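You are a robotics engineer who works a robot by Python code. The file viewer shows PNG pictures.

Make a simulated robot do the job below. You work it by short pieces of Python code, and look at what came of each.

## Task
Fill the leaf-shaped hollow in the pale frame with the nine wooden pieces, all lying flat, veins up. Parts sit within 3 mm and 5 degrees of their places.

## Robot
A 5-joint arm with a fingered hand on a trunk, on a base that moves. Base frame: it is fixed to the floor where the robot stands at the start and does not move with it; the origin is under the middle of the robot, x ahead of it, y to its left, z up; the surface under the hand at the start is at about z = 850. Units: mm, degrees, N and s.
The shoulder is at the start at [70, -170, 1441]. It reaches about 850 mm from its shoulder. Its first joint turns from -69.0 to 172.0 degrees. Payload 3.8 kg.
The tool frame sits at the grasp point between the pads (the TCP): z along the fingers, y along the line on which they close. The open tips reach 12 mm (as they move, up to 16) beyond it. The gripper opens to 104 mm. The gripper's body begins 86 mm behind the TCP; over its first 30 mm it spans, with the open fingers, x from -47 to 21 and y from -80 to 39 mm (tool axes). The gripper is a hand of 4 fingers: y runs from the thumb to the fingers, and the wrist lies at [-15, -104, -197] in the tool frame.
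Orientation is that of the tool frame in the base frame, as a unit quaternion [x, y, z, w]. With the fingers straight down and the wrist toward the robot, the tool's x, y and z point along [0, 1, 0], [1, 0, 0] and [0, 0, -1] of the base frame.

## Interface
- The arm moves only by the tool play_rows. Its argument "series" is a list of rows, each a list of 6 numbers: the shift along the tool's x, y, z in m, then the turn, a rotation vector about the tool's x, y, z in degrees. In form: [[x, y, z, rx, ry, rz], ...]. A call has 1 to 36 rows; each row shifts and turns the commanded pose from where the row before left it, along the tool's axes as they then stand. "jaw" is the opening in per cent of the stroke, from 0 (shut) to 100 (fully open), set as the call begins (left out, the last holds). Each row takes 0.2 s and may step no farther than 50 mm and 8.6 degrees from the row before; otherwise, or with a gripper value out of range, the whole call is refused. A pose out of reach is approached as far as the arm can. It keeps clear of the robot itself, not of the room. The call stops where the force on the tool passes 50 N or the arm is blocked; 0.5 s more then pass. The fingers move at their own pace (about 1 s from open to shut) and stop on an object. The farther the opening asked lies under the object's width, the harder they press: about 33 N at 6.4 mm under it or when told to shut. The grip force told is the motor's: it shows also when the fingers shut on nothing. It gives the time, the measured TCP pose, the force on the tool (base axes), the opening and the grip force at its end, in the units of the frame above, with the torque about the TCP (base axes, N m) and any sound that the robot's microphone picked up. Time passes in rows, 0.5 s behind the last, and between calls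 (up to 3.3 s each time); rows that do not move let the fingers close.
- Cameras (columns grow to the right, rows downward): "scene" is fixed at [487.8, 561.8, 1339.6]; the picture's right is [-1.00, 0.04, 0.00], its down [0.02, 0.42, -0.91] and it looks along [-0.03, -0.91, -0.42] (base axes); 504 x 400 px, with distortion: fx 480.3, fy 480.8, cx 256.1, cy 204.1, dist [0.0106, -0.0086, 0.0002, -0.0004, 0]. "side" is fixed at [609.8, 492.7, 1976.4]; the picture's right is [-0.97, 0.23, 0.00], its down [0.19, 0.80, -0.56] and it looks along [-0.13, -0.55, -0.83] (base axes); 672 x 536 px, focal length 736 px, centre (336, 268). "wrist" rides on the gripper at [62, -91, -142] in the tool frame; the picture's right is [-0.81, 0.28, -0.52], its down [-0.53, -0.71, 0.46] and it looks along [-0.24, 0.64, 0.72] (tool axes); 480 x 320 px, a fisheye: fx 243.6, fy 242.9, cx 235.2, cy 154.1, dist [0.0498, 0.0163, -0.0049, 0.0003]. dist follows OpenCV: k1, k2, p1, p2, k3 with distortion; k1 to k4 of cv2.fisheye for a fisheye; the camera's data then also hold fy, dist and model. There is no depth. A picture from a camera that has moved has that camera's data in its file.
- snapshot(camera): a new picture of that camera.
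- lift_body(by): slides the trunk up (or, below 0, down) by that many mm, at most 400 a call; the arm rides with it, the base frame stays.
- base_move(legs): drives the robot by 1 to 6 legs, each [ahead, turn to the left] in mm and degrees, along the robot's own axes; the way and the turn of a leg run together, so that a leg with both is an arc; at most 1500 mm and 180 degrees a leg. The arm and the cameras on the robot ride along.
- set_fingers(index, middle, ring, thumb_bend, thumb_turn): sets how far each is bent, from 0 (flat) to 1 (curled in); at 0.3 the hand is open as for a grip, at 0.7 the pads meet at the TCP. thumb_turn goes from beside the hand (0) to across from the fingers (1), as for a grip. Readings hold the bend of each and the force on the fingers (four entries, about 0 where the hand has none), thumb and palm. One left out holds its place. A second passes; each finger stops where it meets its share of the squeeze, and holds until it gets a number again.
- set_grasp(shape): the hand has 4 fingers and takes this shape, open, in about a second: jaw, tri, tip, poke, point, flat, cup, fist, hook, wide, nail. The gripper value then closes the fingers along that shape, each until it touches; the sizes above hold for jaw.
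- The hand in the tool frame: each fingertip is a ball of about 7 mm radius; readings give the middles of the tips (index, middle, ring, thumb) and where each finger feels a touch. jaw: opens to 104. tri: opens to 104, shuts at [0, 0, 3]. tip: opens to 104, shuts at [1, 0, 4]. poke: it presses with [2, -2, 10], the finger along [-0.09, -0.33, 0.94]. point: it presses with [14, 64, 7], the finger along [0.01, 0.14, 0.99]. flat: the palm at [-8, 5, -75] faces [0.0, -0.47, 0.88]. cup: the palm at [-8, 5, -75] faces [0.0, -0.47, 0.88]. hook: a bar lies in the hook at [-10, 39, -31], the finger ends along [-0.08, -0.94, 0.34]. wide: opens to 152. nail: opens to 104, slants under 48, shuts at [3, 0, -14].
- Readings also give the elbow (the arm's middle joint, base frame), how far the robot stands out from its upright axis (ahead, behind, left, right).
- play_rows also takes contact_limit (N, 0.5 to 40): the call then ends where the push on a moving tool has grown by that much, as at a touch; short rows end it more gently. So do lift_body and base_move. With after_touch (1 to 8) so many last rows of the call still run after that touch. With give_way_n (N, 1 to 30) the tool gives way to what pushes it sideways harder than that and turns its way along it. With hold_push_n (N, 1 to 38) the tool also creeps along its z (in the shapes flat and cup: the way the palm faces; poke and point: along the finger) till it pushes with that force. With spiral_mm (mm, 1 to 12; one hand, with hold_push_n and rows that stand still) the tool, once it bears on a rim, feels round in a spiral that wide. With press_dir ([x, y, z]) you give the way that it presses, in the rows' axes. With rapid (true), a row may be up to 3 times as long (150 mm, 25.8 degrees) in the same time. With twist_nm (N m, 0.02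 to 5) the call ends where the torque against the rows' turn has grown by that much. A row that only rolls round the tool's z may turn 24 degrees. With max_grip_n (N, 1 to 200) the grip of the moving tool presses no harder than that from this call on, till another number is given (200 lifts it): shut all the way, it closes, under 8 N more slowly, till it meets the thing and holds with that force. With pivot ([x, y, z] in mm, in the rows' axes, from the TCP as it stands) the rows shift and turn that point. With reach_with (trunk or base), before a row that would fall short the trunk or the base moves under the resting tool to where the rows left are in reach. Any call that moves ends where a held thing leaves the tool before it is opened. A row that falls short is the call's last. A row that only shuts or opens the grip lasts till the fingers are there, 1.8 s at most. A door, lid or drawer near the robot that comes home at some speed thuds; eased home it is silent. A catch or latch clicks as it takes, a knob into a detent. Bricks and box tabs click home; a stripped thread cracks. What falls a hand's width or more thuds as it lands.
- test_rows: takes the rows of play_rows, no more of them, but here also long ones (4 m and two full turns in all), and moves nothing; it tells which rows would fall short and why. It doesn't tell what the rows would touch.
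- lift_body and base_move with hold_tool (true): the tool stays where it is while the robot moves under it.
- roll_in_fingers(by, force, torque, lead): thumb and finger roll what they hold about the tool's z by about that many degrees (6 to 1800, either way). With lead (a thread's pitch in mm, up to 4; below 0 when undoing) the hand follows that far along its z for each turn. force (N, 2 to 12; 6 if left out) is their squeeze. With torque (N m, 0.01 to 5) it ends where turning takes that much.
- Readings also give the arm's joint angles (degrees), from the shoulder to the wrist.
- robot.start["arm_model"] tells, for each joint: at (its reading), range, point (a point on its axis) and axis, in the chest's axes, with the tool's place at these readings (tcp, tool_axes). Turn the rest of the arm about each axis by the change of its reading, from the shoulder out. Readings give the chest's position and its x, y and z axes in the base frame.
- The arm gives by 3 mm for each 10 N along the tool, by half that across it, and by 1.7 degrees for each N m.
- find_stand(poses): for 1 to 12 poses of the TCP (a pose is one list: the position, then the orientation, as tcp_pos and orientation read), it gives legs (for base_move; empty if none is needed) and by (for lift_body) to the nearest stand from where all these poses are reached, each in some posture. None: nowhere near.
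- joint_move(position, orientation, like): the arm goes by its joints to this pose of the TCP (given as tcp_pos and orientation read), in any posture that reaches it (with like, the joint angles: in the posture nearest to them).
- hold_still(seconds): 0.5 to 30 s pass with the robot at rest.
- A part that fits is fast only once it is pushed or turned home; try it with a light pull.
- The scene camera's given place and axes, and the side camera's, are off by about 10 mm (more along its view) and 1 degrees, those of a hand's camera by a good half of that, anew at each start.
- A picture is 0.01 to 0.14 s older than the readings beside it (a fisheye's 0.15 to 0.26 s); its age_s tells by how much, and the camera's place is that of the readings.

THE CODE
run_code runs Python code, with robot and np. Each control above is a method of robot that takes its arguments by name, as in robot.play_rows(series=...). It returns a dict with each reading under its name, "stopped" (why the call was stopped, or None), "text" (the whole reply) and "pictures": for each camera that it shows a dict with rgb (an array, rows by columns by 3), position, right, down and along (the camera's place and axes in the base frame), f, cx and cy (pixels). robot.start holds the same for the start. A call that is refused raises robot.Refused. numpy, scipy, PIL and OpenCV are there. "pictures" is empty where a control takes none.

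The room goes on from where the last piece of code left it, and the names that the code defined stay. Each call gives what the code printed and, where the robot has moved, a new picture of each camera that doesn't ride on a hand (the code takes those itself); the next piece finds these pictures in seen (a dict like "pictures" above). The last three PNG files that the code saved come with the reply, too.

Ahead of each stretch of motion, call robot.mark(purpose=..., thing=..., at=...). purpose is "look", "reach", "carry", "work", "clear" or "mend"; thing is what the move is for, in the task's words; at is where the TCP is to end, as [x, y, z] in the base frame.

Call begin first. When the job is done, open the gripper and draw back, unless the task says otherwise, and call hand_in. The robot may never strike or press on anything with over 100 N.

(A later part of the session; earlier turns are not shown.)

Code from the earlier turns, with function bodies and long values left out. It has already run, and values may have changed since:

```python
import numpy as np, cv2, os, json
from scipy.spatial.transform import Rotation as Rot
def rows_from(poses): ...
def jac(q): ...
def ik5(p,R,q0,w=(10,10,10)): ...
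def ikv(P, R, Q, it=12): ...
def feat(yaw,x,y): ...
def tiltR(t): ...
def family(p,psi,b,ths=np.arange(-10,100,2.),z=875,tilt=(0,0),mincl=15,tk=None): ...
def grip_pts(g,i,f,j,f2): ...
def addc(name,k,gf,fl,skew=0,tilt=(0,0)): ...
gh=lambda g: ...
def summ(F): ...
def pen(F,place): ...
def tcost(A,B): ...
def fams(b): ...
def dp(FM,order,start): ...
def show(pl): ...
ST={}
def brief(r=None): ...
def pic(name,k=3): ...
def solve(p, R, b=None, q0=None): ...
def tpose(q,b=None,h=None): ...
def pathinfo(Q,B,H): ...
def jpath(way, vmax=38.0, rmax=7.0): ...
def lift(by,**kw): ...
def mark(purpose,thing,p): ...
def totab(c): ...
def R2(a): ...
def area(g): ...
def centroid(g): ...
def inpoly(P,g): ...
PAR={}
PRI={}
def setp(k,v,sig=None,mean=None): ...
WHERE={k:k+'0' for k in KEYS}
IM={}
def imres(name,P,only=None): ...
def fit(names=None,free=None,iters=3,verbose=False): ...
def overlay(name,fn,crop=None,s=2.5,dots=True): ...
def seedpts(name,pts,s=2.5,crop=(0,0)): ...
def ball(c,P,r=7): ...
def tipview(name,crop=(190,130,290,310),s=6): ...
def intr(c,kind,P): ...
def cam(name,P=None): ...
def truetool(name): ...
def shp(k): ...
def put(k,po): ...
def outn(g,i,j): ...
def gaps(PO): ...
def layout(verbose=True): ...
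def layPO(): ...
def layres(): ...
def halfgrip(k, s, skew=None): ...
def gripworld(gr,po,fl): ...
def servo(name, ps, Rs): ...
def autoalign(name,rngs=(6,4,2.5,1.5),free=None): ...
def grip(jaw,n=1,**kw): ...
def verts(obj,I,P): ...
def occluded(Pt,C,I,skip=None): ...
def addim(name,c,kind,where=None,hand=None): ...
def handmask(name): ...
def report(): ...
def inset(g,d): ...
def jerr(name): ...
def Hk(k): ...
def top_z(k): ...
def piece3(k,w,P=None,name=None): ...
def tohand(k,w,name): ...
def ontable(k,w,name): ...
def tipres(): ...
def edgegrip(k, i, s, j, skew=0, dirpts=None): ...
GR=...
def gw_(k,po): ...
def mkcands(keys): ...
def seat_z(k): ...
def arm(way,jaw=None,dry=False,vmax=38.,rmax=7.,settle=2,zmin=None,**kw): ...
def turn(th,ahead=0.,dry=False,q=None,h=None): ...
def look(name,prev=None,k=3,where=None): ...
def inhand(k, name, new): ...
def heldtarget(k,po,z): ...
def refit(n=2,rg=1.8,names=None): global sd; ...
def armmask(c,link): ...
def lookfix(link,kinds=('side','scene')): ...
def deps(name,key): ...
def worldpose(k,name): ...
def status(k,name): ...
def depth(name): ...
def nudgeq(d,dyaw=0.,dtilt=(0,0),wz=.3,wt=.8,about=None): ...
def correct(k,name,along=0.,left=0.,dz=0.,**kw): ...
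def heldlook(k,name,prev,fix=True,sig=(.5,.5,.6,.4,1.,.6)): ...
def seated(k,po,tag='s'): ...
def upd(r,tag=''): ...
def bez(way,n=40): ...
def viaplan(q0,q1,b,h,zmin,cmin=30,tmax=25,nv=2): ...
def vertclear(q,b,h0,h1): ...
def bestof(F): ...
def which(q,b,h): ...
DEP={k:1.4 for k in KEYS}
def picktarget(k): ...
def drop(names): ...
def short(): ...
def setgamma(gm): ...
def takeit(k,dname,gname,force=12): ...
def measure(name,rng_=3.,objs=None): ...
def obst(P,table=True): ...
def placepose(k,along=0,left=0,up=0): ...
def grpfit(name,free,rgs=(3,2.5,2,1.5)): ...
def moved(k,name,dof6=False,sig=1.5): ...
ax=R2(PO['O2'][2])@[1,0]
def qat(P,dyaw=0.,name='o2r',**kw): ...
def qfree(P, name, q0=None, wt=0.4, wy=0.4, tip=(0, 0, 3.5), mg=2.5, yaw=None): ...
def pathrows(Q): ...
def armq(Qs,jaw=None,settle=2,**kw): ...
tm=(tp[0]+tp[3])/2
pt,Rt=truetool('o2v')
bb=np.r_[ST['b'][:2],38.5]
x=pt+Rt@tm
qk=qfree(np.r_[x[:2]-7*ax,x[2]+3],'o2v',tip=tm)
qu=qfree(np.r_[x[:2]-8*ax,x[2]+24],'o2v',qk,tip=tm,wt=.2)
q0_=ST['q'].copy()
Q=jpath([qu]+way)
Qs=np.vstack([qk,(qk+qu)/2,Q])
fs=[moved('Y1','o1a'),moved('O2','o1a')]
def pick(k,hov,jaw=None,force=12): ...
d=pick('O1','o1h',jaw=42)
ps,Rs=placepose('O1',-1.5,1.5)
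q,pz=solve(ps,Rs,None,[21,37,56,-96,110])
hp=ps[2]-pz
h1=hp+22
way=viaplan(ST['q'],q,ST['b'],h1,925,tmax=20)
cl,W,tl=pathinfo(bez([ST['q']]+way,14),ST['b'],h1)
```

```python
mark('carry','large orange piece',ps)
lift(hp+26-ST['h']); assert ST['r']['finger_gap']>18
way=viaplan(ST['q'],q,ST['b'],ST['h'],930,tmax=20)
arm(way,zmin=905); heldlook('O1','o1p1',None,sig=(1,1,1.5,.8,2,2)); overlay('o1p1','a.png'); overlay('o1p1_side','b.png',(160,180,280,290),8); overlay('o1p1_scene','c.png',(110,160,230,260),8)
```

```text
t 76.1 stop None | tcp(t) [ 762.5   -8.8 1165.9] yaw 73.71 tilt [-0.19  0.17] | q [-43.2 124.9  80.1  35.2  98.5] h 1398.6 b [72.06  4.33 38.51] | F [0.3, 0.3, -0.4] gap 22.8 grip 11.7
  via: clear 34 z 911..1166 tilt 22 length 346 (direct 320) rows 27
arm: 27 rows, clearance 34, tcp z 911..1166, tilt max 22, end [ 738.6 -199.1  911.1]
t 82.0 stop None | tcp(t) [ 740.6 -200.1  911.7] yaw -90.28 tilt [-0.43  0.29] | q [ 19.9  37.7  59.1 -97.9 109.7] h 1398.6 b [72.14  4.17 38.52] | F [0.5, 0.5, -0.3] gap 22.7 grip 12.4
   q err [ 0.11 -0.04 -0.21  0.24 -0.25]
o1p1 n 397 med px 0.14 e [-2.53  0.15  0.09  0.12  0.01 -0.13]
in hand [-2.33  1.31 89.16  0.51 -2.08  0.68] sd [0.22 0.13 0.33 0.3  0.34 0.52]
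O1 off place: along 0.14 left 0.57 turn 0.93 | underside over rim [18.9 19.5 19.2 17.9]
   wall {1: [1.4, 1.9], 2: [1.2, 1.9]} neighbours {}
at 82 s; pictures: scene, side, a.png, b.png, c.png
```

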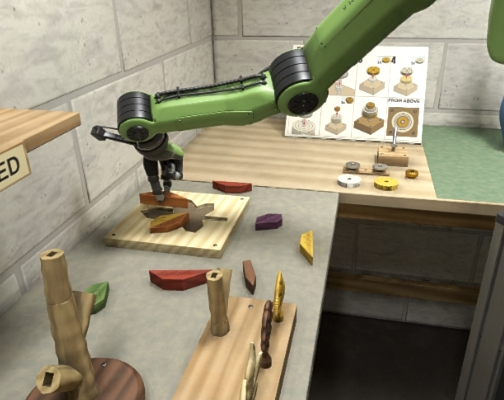

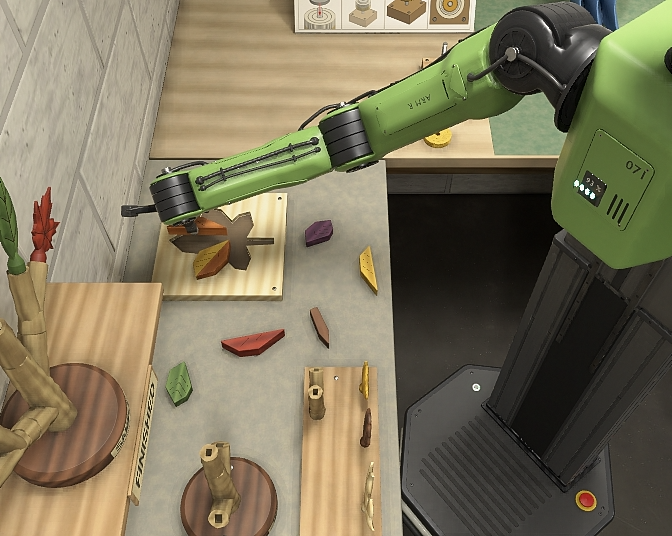

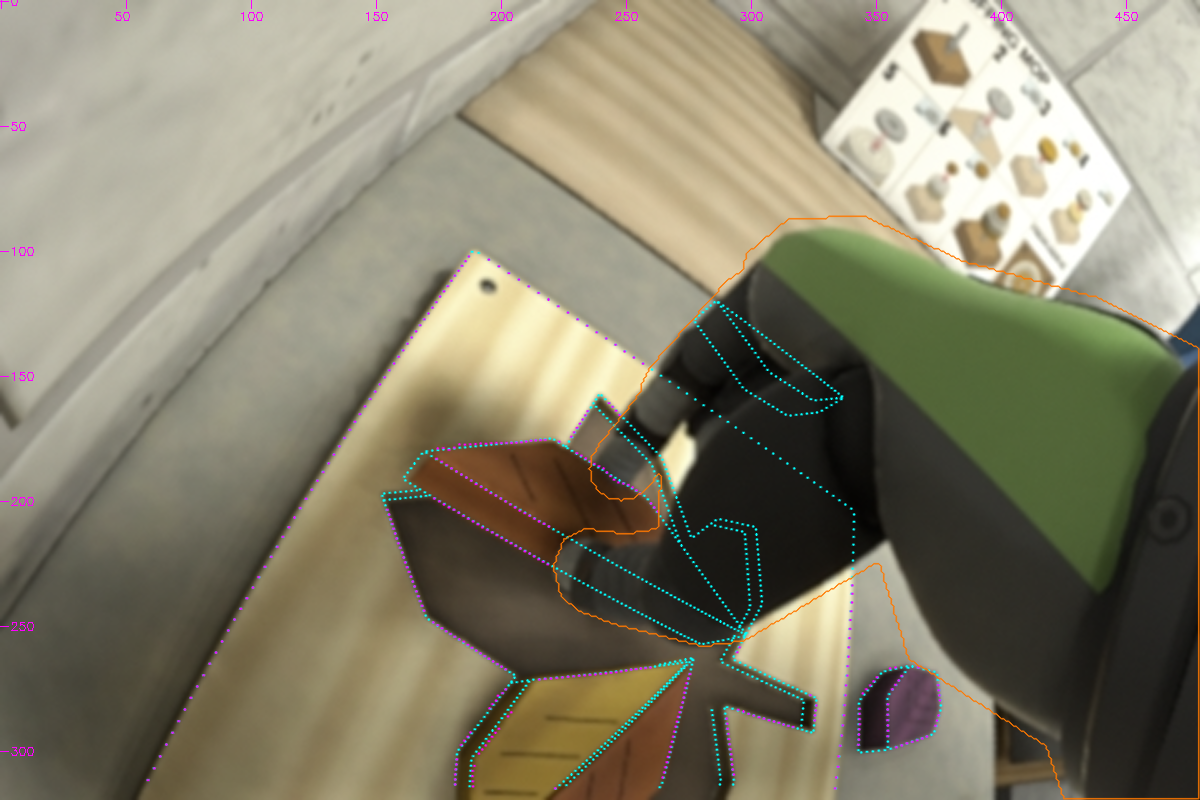

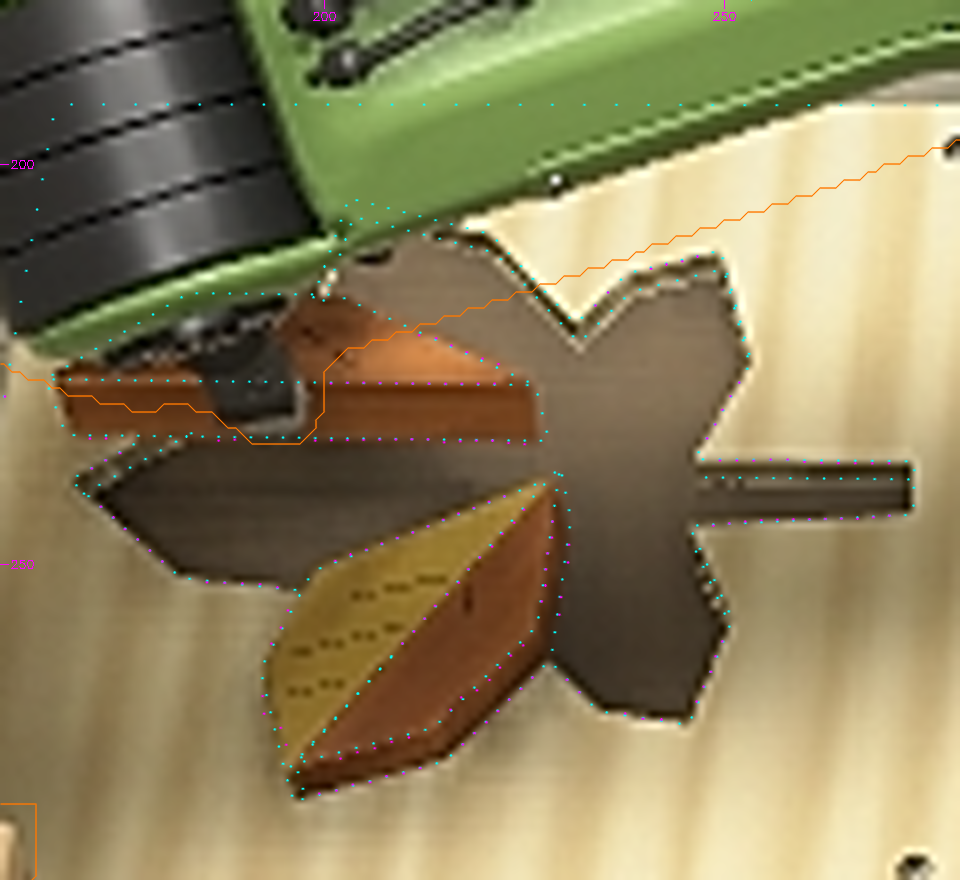

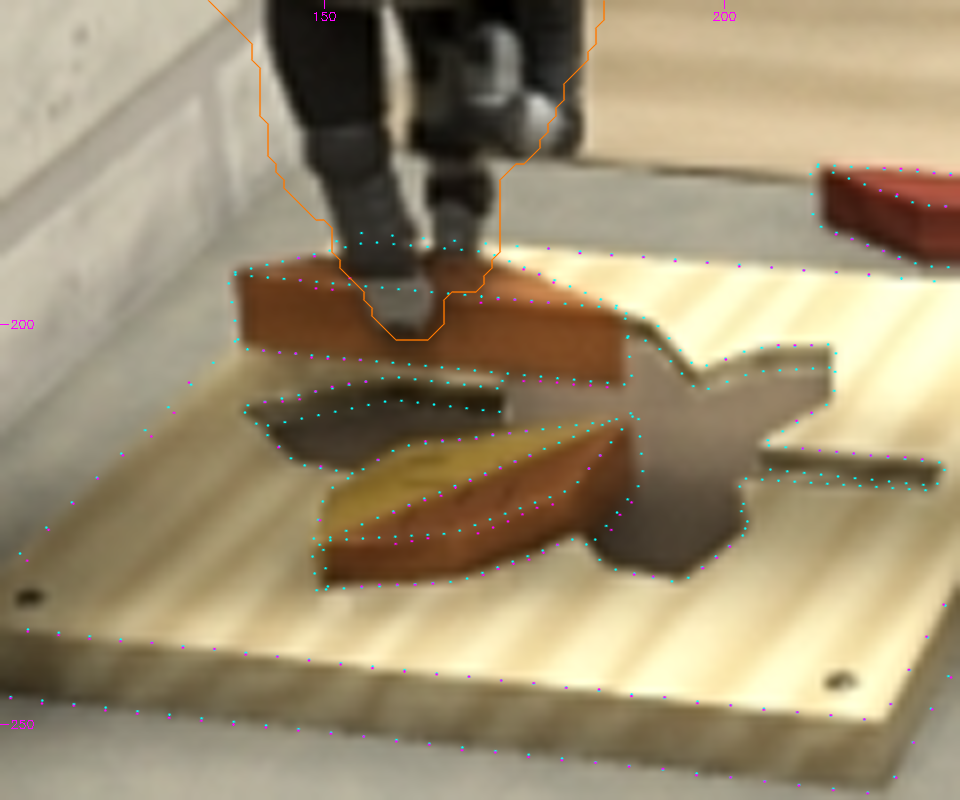

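```python
po,zb=worldpose('O1','o1p1'); r=lift(-(zb.mean()+6.2),contact_limit=3.5)
heldlook('O1','o1p2',None); overlay('o1p2','a.png',(140,150,320,310),6)
```

```text
t 84.5 stop the force on the tool changed by as much as was asked; the commanded pose is now the measured one | tcp(t) [ 740.6 -198.7  889.7] yaw -90.28 tilt [-0.43  0.29] | q [ 20.   37.7  59.1 -98.  109.6] h 1377.6 b [72.16  4.11 38.52] | F [0.2, -1.0, 0.9] gap 23.3 grip 11.9
o1p2 n 403 med px 0.16 e [-1.2  -0.24  0.42  0.08  0.03 -0.08]
in hand [-1.88  0.84 88.22  0.41 -1.3  -1.16] sd [0.18 0.15 0.26 0.25 0.32 0.4 ]
O1 off place: along 0.56 left 0.39 turn 0.19 | underside over rim [-5.3 -3.4 -2.6 -2.5]
   wall {1: [1.3, 1.5], 2: [0.7, 0.9]} neighbours {}
at 84 s; pictures: scene, side, a.png
```

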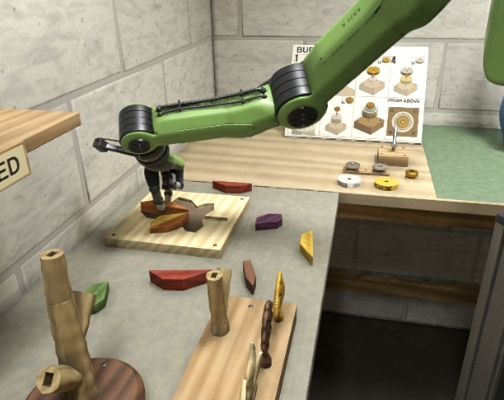

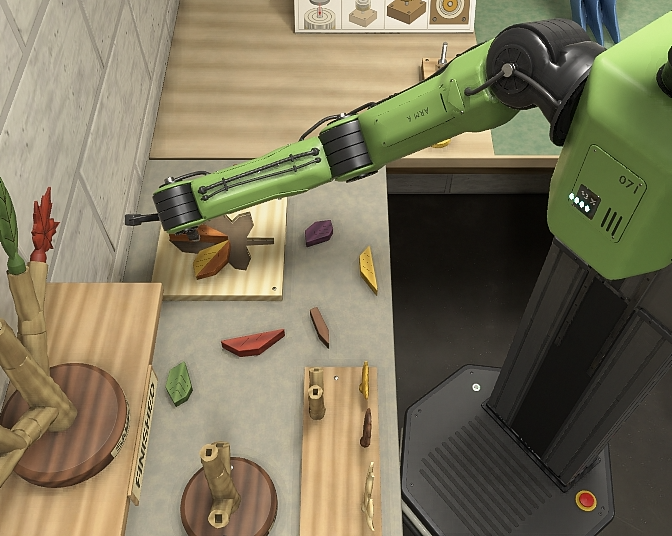

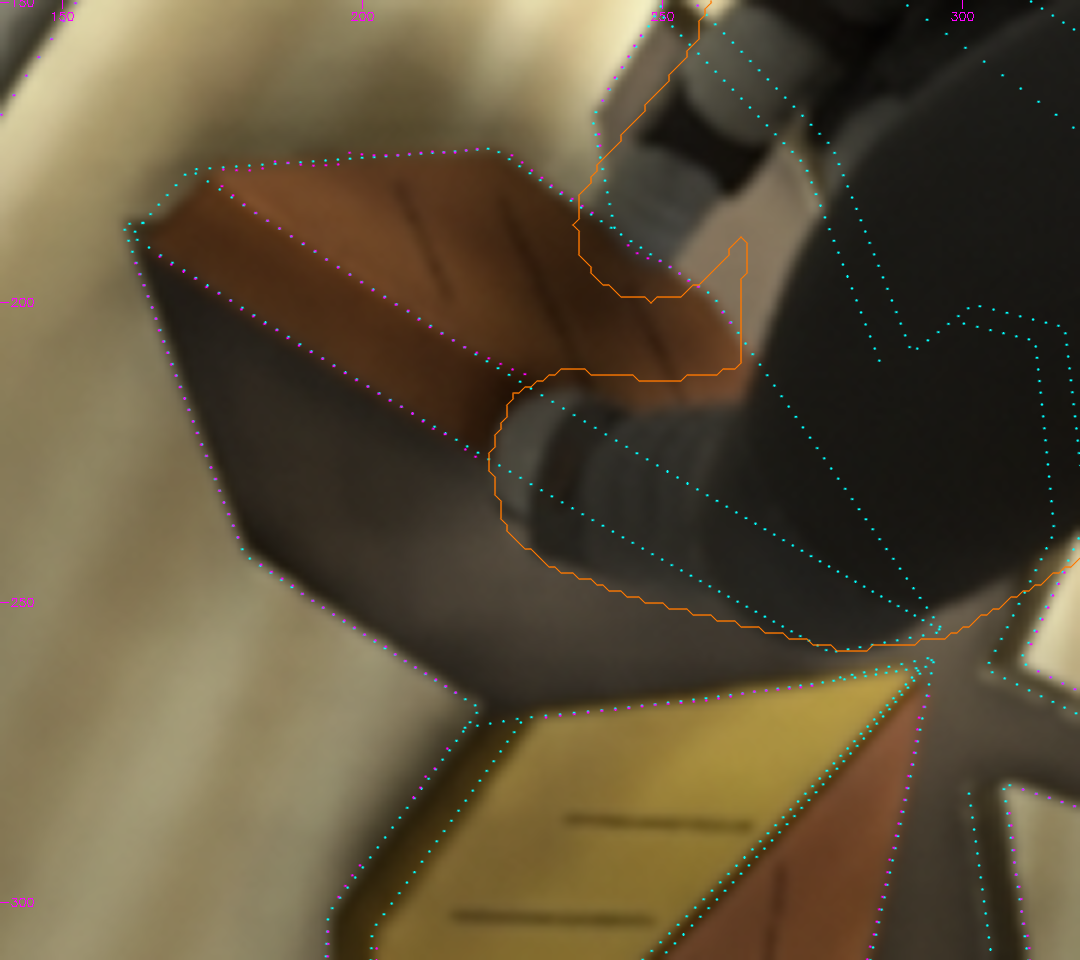

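```python
w='po_'+WHERE['O1']; PRI[w]=(PRI[w][0],np.array([1,1,1.5,1,3,5.])); s_=grpfit('o1p2',[w],(3,3,2.5,2,1.5)); print(PAR[w],s_[w]); status('O1','o1p2'); print(ST['r'].get('touch'),ST['r']['finger forces'],ST['r']['torque'])
overlay('o1p2','a.png',(140,150,320,310),6); overlay('o1p2_side','b.png',(160,200,250,275),12); overlay('o1p2_scene','c.png',(125,180,215,245),12)
```

```text
[-1.77  0.7  89.29  0.34 -1.17 -2.98] [0.22 0.15 0.35 0.31 0.33 0.53]
O1 off place: along 0.96 left 0.33 turn 1.30 | underside over rim [-7.2 -3.8 -1.9 -0.9]
   wall {1: [1.0, 1.9], 2: [0.5, 1.5]} neighbours {}
[[1.7, 14.3, 4.1], None, None, [1.3, -11.6, 2.0]] [10.8, 0.0, 0.1, 0.0, 10.5, 0.1] [0.0, -0.04, 0.0]
at 84 s; pictures: a.png, b.png, c.png
```

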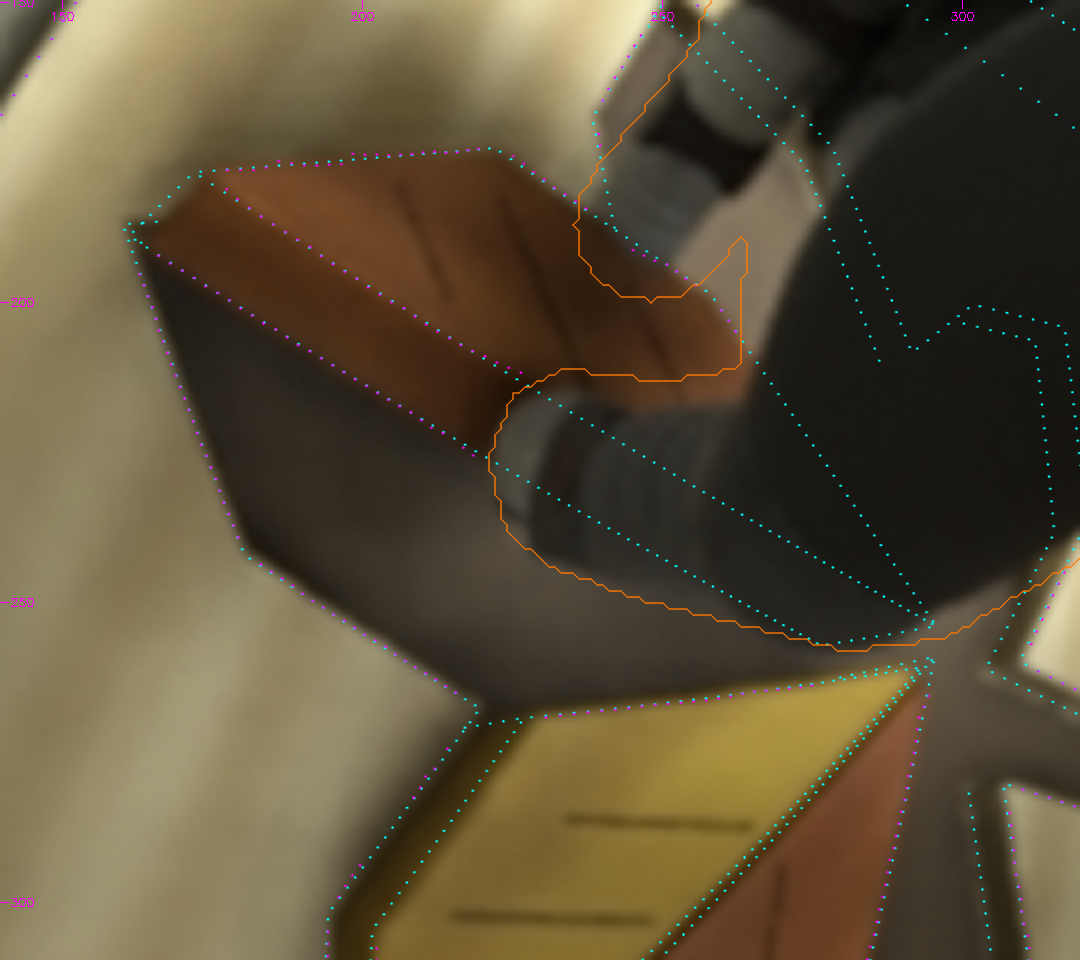

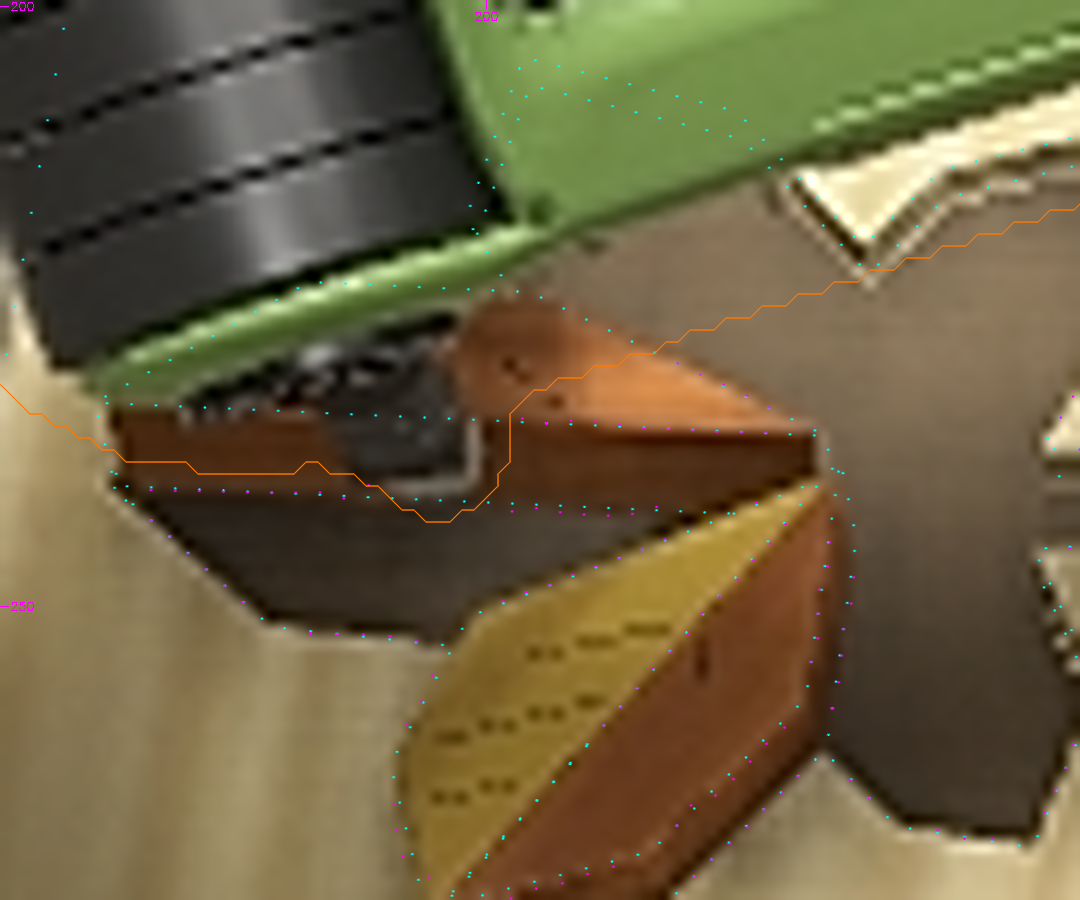

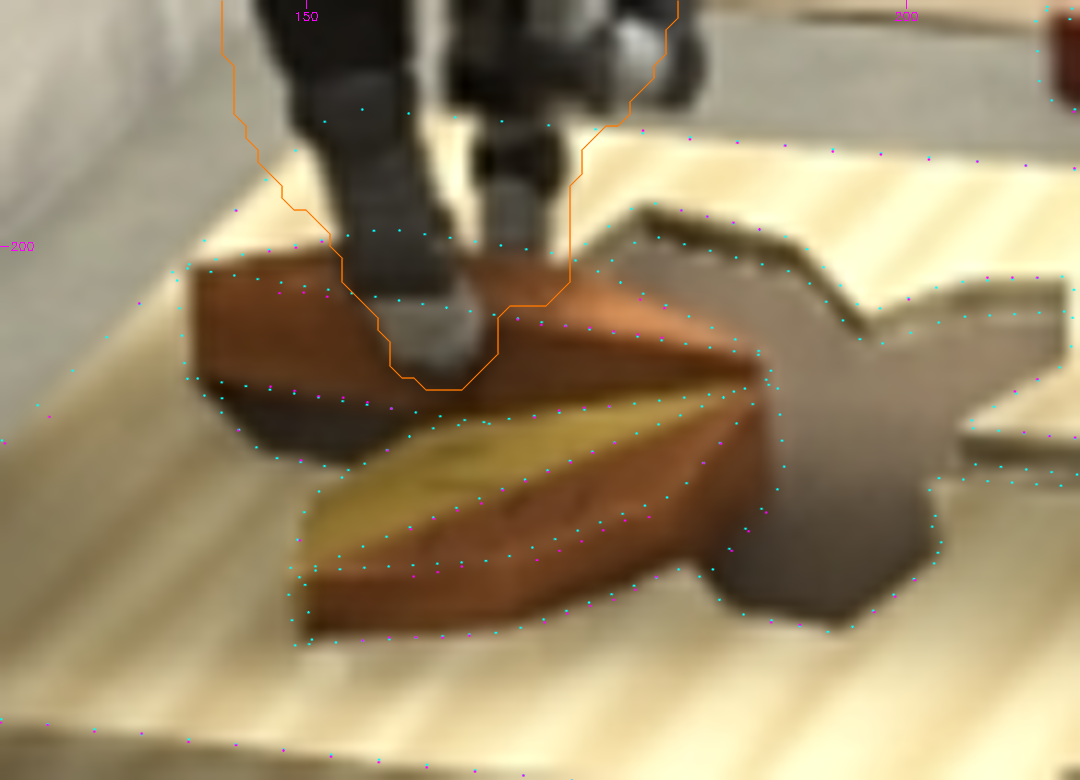

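```python
def corrseq(k,name,steps,**kw):
    # steps: (along,left,dz) relative to the place and to the present height
    return [correct(k,name,along=a,left=l,dz=dz,wz=1,**kw) for a,l,dz in steps]
p,R=truetool('o1p2'); mark('mend','large orange piece',p+[-1,-1,-3.5])
Qs=corrseq('O1','o1p2',[(-1.6,.1,.3),(-1.6,.1,-3.0),(-1.6,.1,-3.4),(0.2,-.7,-3.4)])
armq(Qs,contact_limit=5); heldlook('O1','o1p3',None,sig=(1,1,1.5,1,3,5)); overlay('o1p3','a.png',(140,150,320,310),6); overlay('o1p3_scene','c.png',(125,180,215,245),12)
```

```text
nudge [-2.59 -0.04  0.3 ] [-0.19  0.03 -1.3 ] dq [ 0.06 -0.1   0.02 -0.9   1.05]
nudge [-2.6  -0.09 -3.  ] [-0.02  0.   -1.3 ] dq [ 0.13 -0.27 -0.64 -0.22  1.13]
nudge [-2.6  -0.09 -3.4 ] [ 0.  -0.  -1.3] dq [ 0.14 -0.29 -0.72 -0.14  1.14]
nudge [-0.84 -0.99 -3.4 ] [ 0.1  -0.02 -1.3 ] dq [ 0.5  -0.22 -1.36  0.26  0.94]
armq: 6 rows, clearance 36
t 85.8 stop None | tcp(t) [ 739.  -200.5  884.9] yaw -91.54 tilt [-0.54  0.31] | q [ 20.3  37.5  57.9 -97.8 110.6] h 1377.6 b [72.16  4.09 38.52] | F [-1.2, 0.6, 2.2] gap 23.6 grip 12.3
   mean force [-0.26, 0.69, 2.19] touch [[0.6, 13.4, 4.0], None, None, [0.7, -12.4, 2.0]]
o1p3 n 406 med px 0.15 e [-2.03  0.3   0.22  0.15  0.08 -0.1 ]
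in hand [-2.    0.71 89.73  0.62 -1.75  0.29] sd [0.23 0.15 0.36 0.33 0.39 0.57]
O1 off place: along -1.71 left -0.16 turn 0.34 | underside over rim [-7.5 -6.7 -6.7 -7.6]
   wall {1: [0.8, 1.0], 2: [1.7, 2.0]} neighbours {}
at 86 s; pictures: scene, side, a.png, c.png
```

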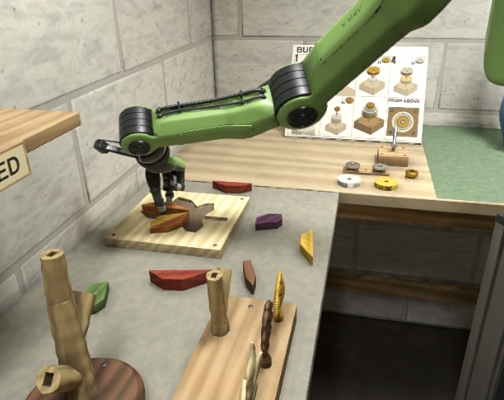

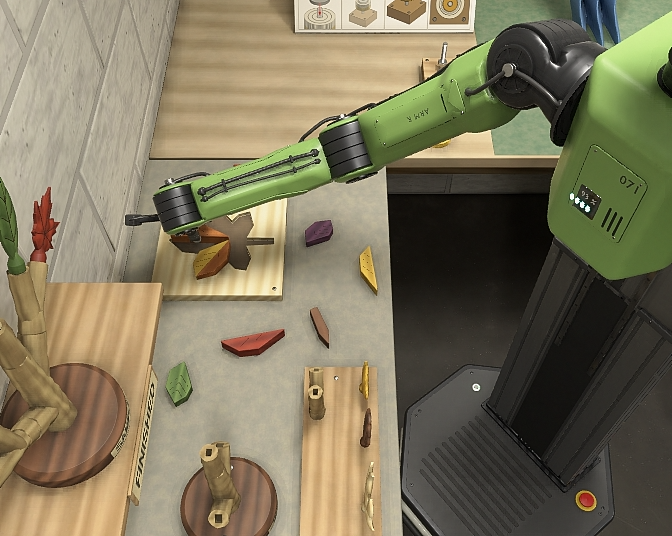

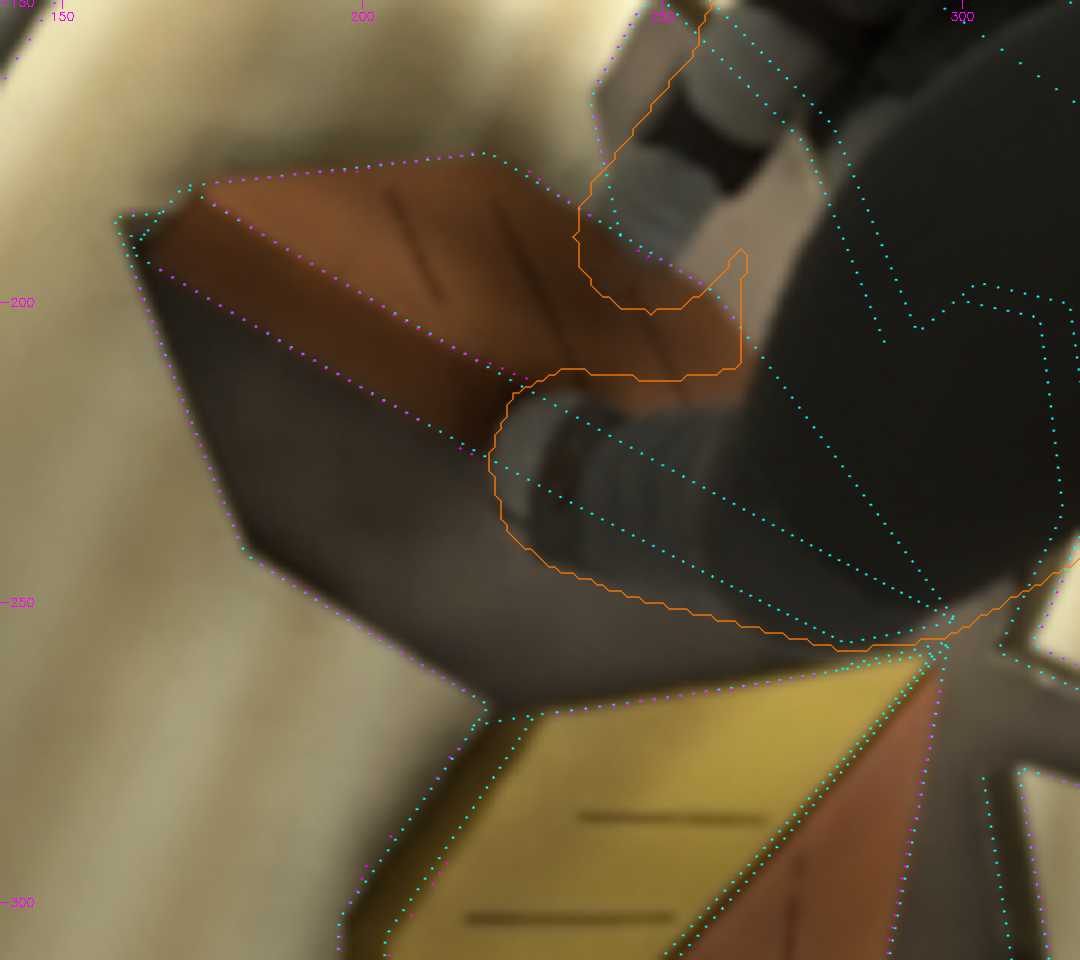

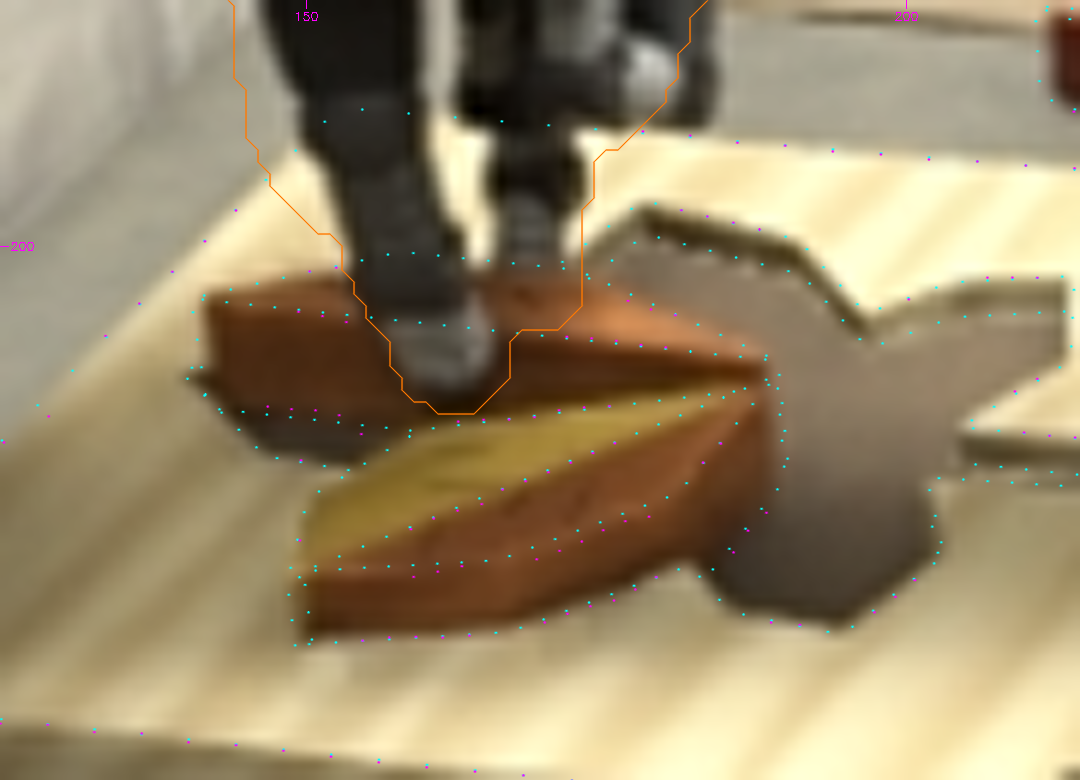

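```python
mark('carry','large orange piece',truetool('o1p3')[0]+[2,-1,0])
armq(corrseq('O1','o1p3',[(.5,-1.0,.5)]),contact_limit=5); heldlook('O1','o1p4',None,sig=(1,1,1.5,1,3,3));
```

```text
nudge [ 2.16 -0.96  0.5 ] [ 0.13 -0.02 -0.34] dq [ 0.61  0.07 -0.93  0.31 -0.05]
armq: 3 rows, clearance 33
t 86.7 stop None | tcp(t) [ 740.3 -201.3  887.5] yaw -92.01 tilt [-0.19  0.26] | q [ 21.1  37.6  56.7 -97.3 110.4] h 1377.6 b [72.12  4.09 38.52] | F [-2.3, 1.9, 1.3] gap 22.8 grip 12.0
   mean force [-1.4, 1.4, 1.21] touch [[1.4, 13.3, 2.9], None, None, [0.4, -12.9, 3.1]]
o1p4 n 404 med px 0.12 e [-0.98  0.44 -0.2   0.12 -0.05 -0.14]
in hand [-2.26  0.44 90.    0.71 -2.14  0.66] sd [0.24 0.15 0.37 0.36 0.41 0.62]
O1 off place: along 0.22 left -0.79 turn 0.12 | underside over rim [-7.  -6.3 -6.6 -7.7]
   wall {1: [0.2, 0.3], 2: [-0.0, 0.1]} neighbours {}
at 87 s; pictures: scene, side
```

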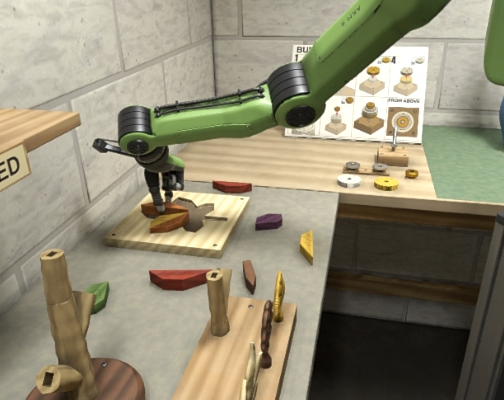

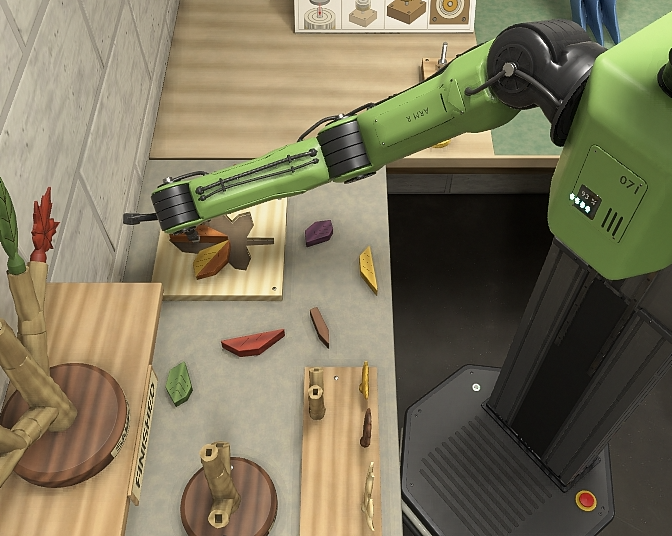

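```python
def leave(k,name,jaw):
    po,zb=worldpose(k,name); p,R=truetool(name); mark('clear',NAMES[k],p+[0,0,20]); grip(jaw); seated(k,po)
NAMES=dict(Y1='first yellow piece',O2='small orange piece',O1='large orange piece',R2='large red piece',Y2='second yellow piece',R1='small red piece',G='green piece',P='purple piece',S='brown stem piece')
def riseway(q,dz=20,zmin=925,tmax=25,**kw):
    # straight up first, then a smooth way to q
    qu=nudgeq(np.array([0,0,dz]),wz=1,wt=.3); way=viaplan(qu,q,ST['b'],ST['h'],zmin,tmax=tmax,**kw)
    Q=jpath([qu]+way); Qs=np.vstack([ST['q']*.7+qu*.3,qu,Q[2:]]); cl,W,tl=pathinfo(Qs,ST['b'],ST['h']); print('  rise way',len(Qs),'rows, clear %.0f'%cl.min(),W[:5].round(0).tolist(),W[-1].round(0)); return Qs
DEP['R2']=2.6; GR['R2']=(edgegrip('R2',1,13,3),0)
ps,Rs=picktarget('R2'); q,pz=solve(ps,Rs,None,[-45,124,102,28,75]); hp=ps[2]-pz; print(q,hp,vertclear(q,ST['b'],ST['h'],hp))
Qs=riseway(q)
leave('O1','o1p4',42)
mark('reach',NAMES['R2'],ps)
armq(Qs,jaw=44,settle=0); look('r2a'); lookfix('r2a')
lift(hp+26-ST['h']); look('r2h')
autoalign('r2a',(6,4,2.5)); grpfit('r2a',['po_O1s']); status('O1','r2a'); autoalign('r2h',(6,4,2.5,1.5)); overlay('r2h','a.png'); overlay('r2a_side','b.png',(160,190,290,290),8)
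```

```text
[-45.39 124.05 102.05  27.81  75.14] 1176.229360825334 45.90147372782114
nudge [ 0.  0. 20.] [-1.03  0.17 -0.  ] dq [-0.39  1.02  3.89 -4.03 -0.56]
  via: clear 33 z 907..1079 tilt 24 length 361 (direct 309) rows 31
  rise way 32 rows, clear 33 [[740.0, -201.0, 893.0], [740.0, -201.0, 907.0], [751.0, -198.0, 917.0], [759.0, -194.0, 926.0], [766.0, -189.0, 936.0]] [ 627.   29. 1079.]
t 88.2 stop None | tcp(t) [ 741.4 -201.1  885.7] yaw -92.01 tilt [-0.19  0.26] | q [ 21.1  37.6  56.6 -97.2 110.4] h 1377.6 b [72.17  4.05 38.52] | F [0.2, -0.3, -1.0] gap 44.6 grip 0.0
   tips [-0.2, 28.2, 4.1] [-0.5, -29.8, 3.5] [0.0, 0.0, 0.0, 0.0, 0.0, 0.1] {}
armq: 32 rows, clearance 33
t 95.0 stop None | tcp(t) [ 628.1   28.1 1078.9] yaw 100.76 tilt [-0.23  0.12] | q [-45.3 124.1 101.9  28.3  75. ] h 1377.6 b [72.28  4.01 38.52] | F [0.3, -0.9, 0.4] gap 45.7 grip 0.1
   mean force None touch None
t 97.6 stop None | tcp(t) [627.6  28.5 904.2] yaw 100.76 tilt [-0.12 -0.34] | q [-45.4 124.  101.9  27.9  74.8] h 1201.6 b [72.28  4.05 38.52] | F [-0.7, 0.3, 0.3] gap 45.7 grip 0.1
r2a n 154 med px 0.09 e [ 0.84 -1.   -1.99  0.13 -0.09 -0.47]
O1 off place: along 0.67 left 0.18 turn 0.31 | underside over rim [-7.2 -7.2 -7.2 -7.2]
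   wall {1: [1.1, 1.3], 2: [0.4, 0.7]} neighbours {}
r2h n 271 med px 0.13 e [ 1.47  0.31 -0.72  0.48  0.21  0.04]
at 98 s; pictures: scene, side, a.png, b.png
```

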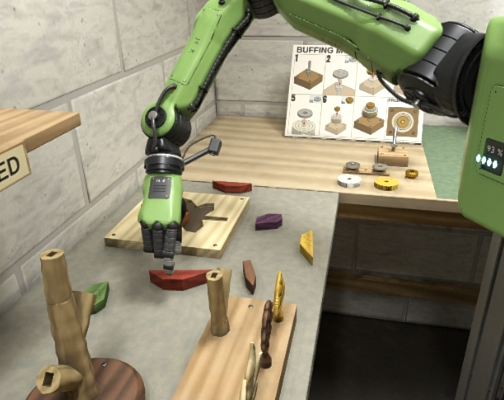

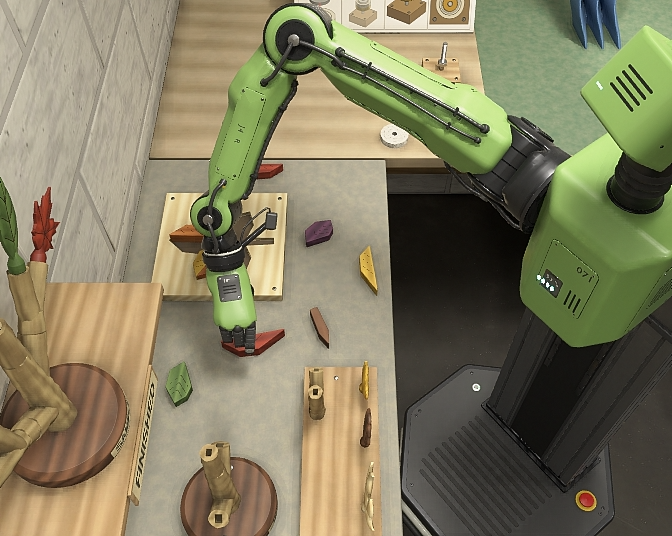

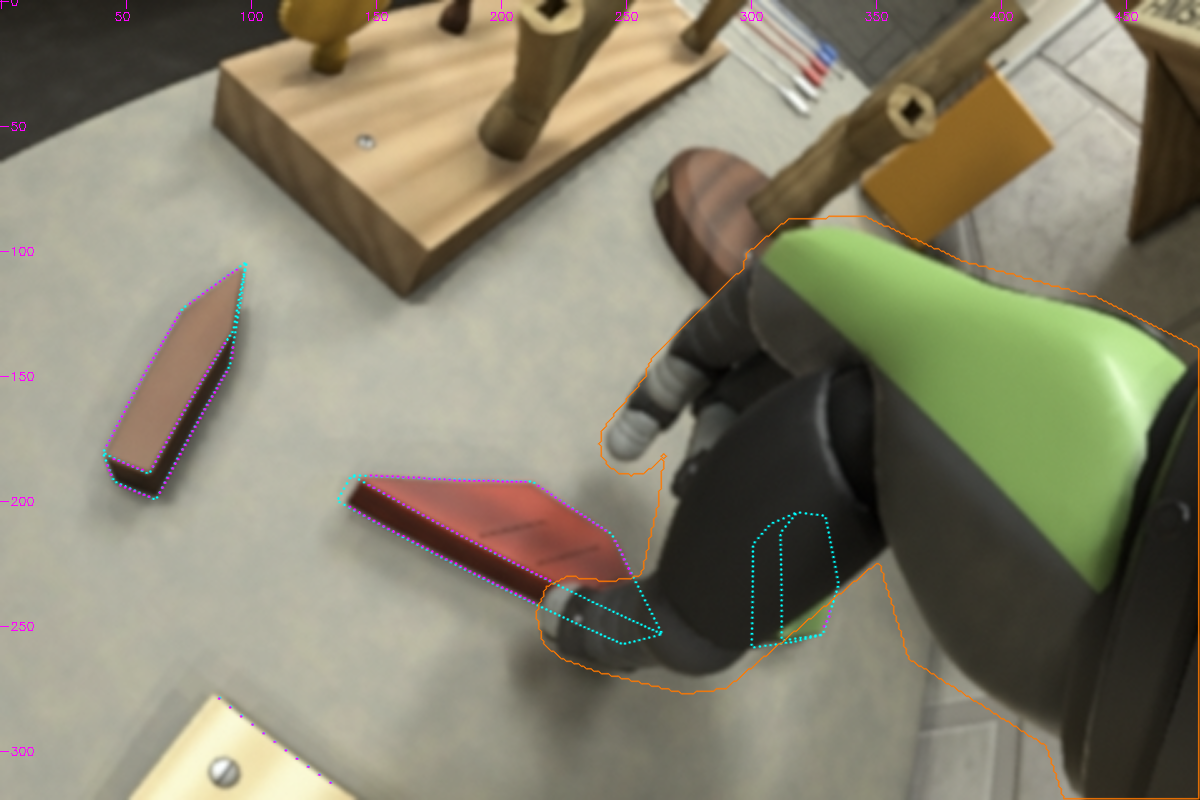

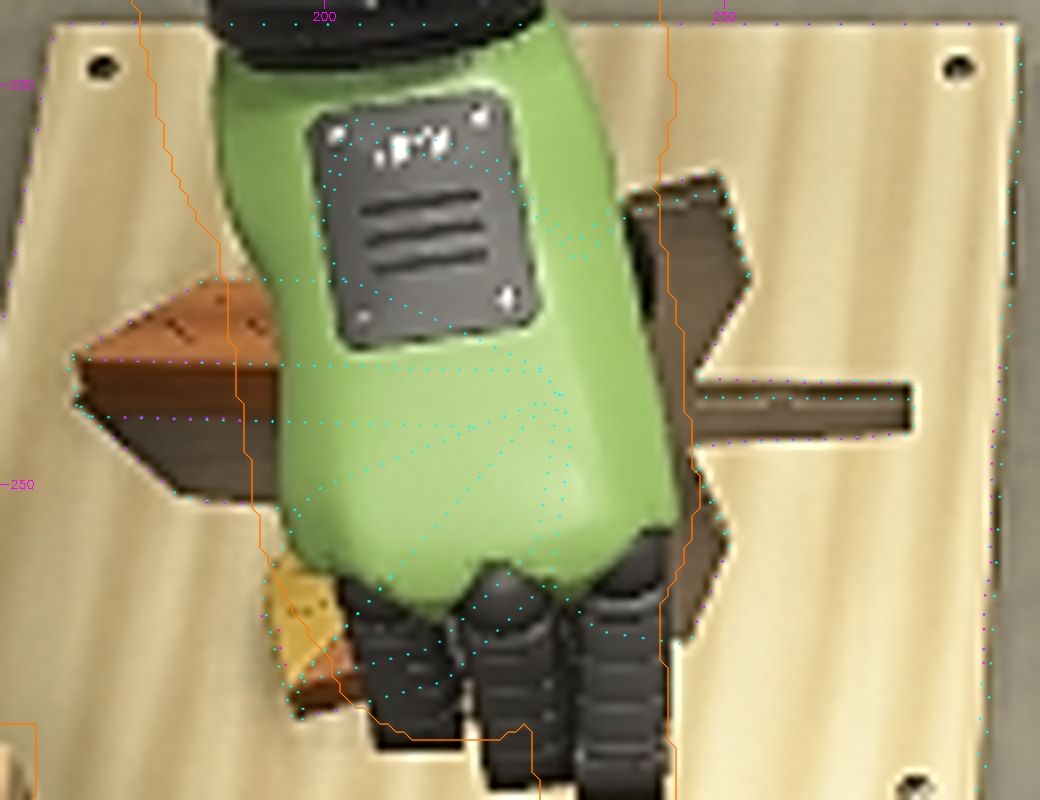

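```python
drop(['o1p2','o1p3','o1p4','o2a'])
d=pick('R2','r2h'); overlay(d,'a.png',(130,140,320,290),6)
```

```text
servo: shift [ -3.02  -0.2  -26.12] turn [-0.55 -0.01 -0.29] dq [-0.55  0.23  0.66 -1.21  0.18] arm dz -4.6 trunk -21.6
arm: 1 rows, clearance 72, tcp z 899..903, tilt max 1, end [623.9  28.3 898.8]
t 98.3 stop None | tcp(t) [624.4  28.2 898.8] yaw 100.65 tilt [0.36 0.45] | q [-45.9 124.4 102.3  27.6  75.2] h 1201.6 b [72.33  4.05 38.52] | F [1.4, -0.8, -0.2] gap 45.7 grip 0.0
   q err [ 0.04  0.12 -0.41  1.   -0.12]
t 99.3 stop None | tcp(t) [623.6  28.1 877.7] yaw 100.65 tilt [0.58 0.33] | q [-46.  124.4 102.5  27.2  75.2] h 1180.6 b [72.27  4.11 38.52] | F [-1.4, 0.4, -0.3] gap 45.7 grip 0.1
r2hd n 285 med px 0.12 e [ 1.64 -0.21 -0.96  0.56  0.2  -0.02]
miss [ 0.99 -0.03  0.51]
at 99 s; pictures: scene, side, a.png
```

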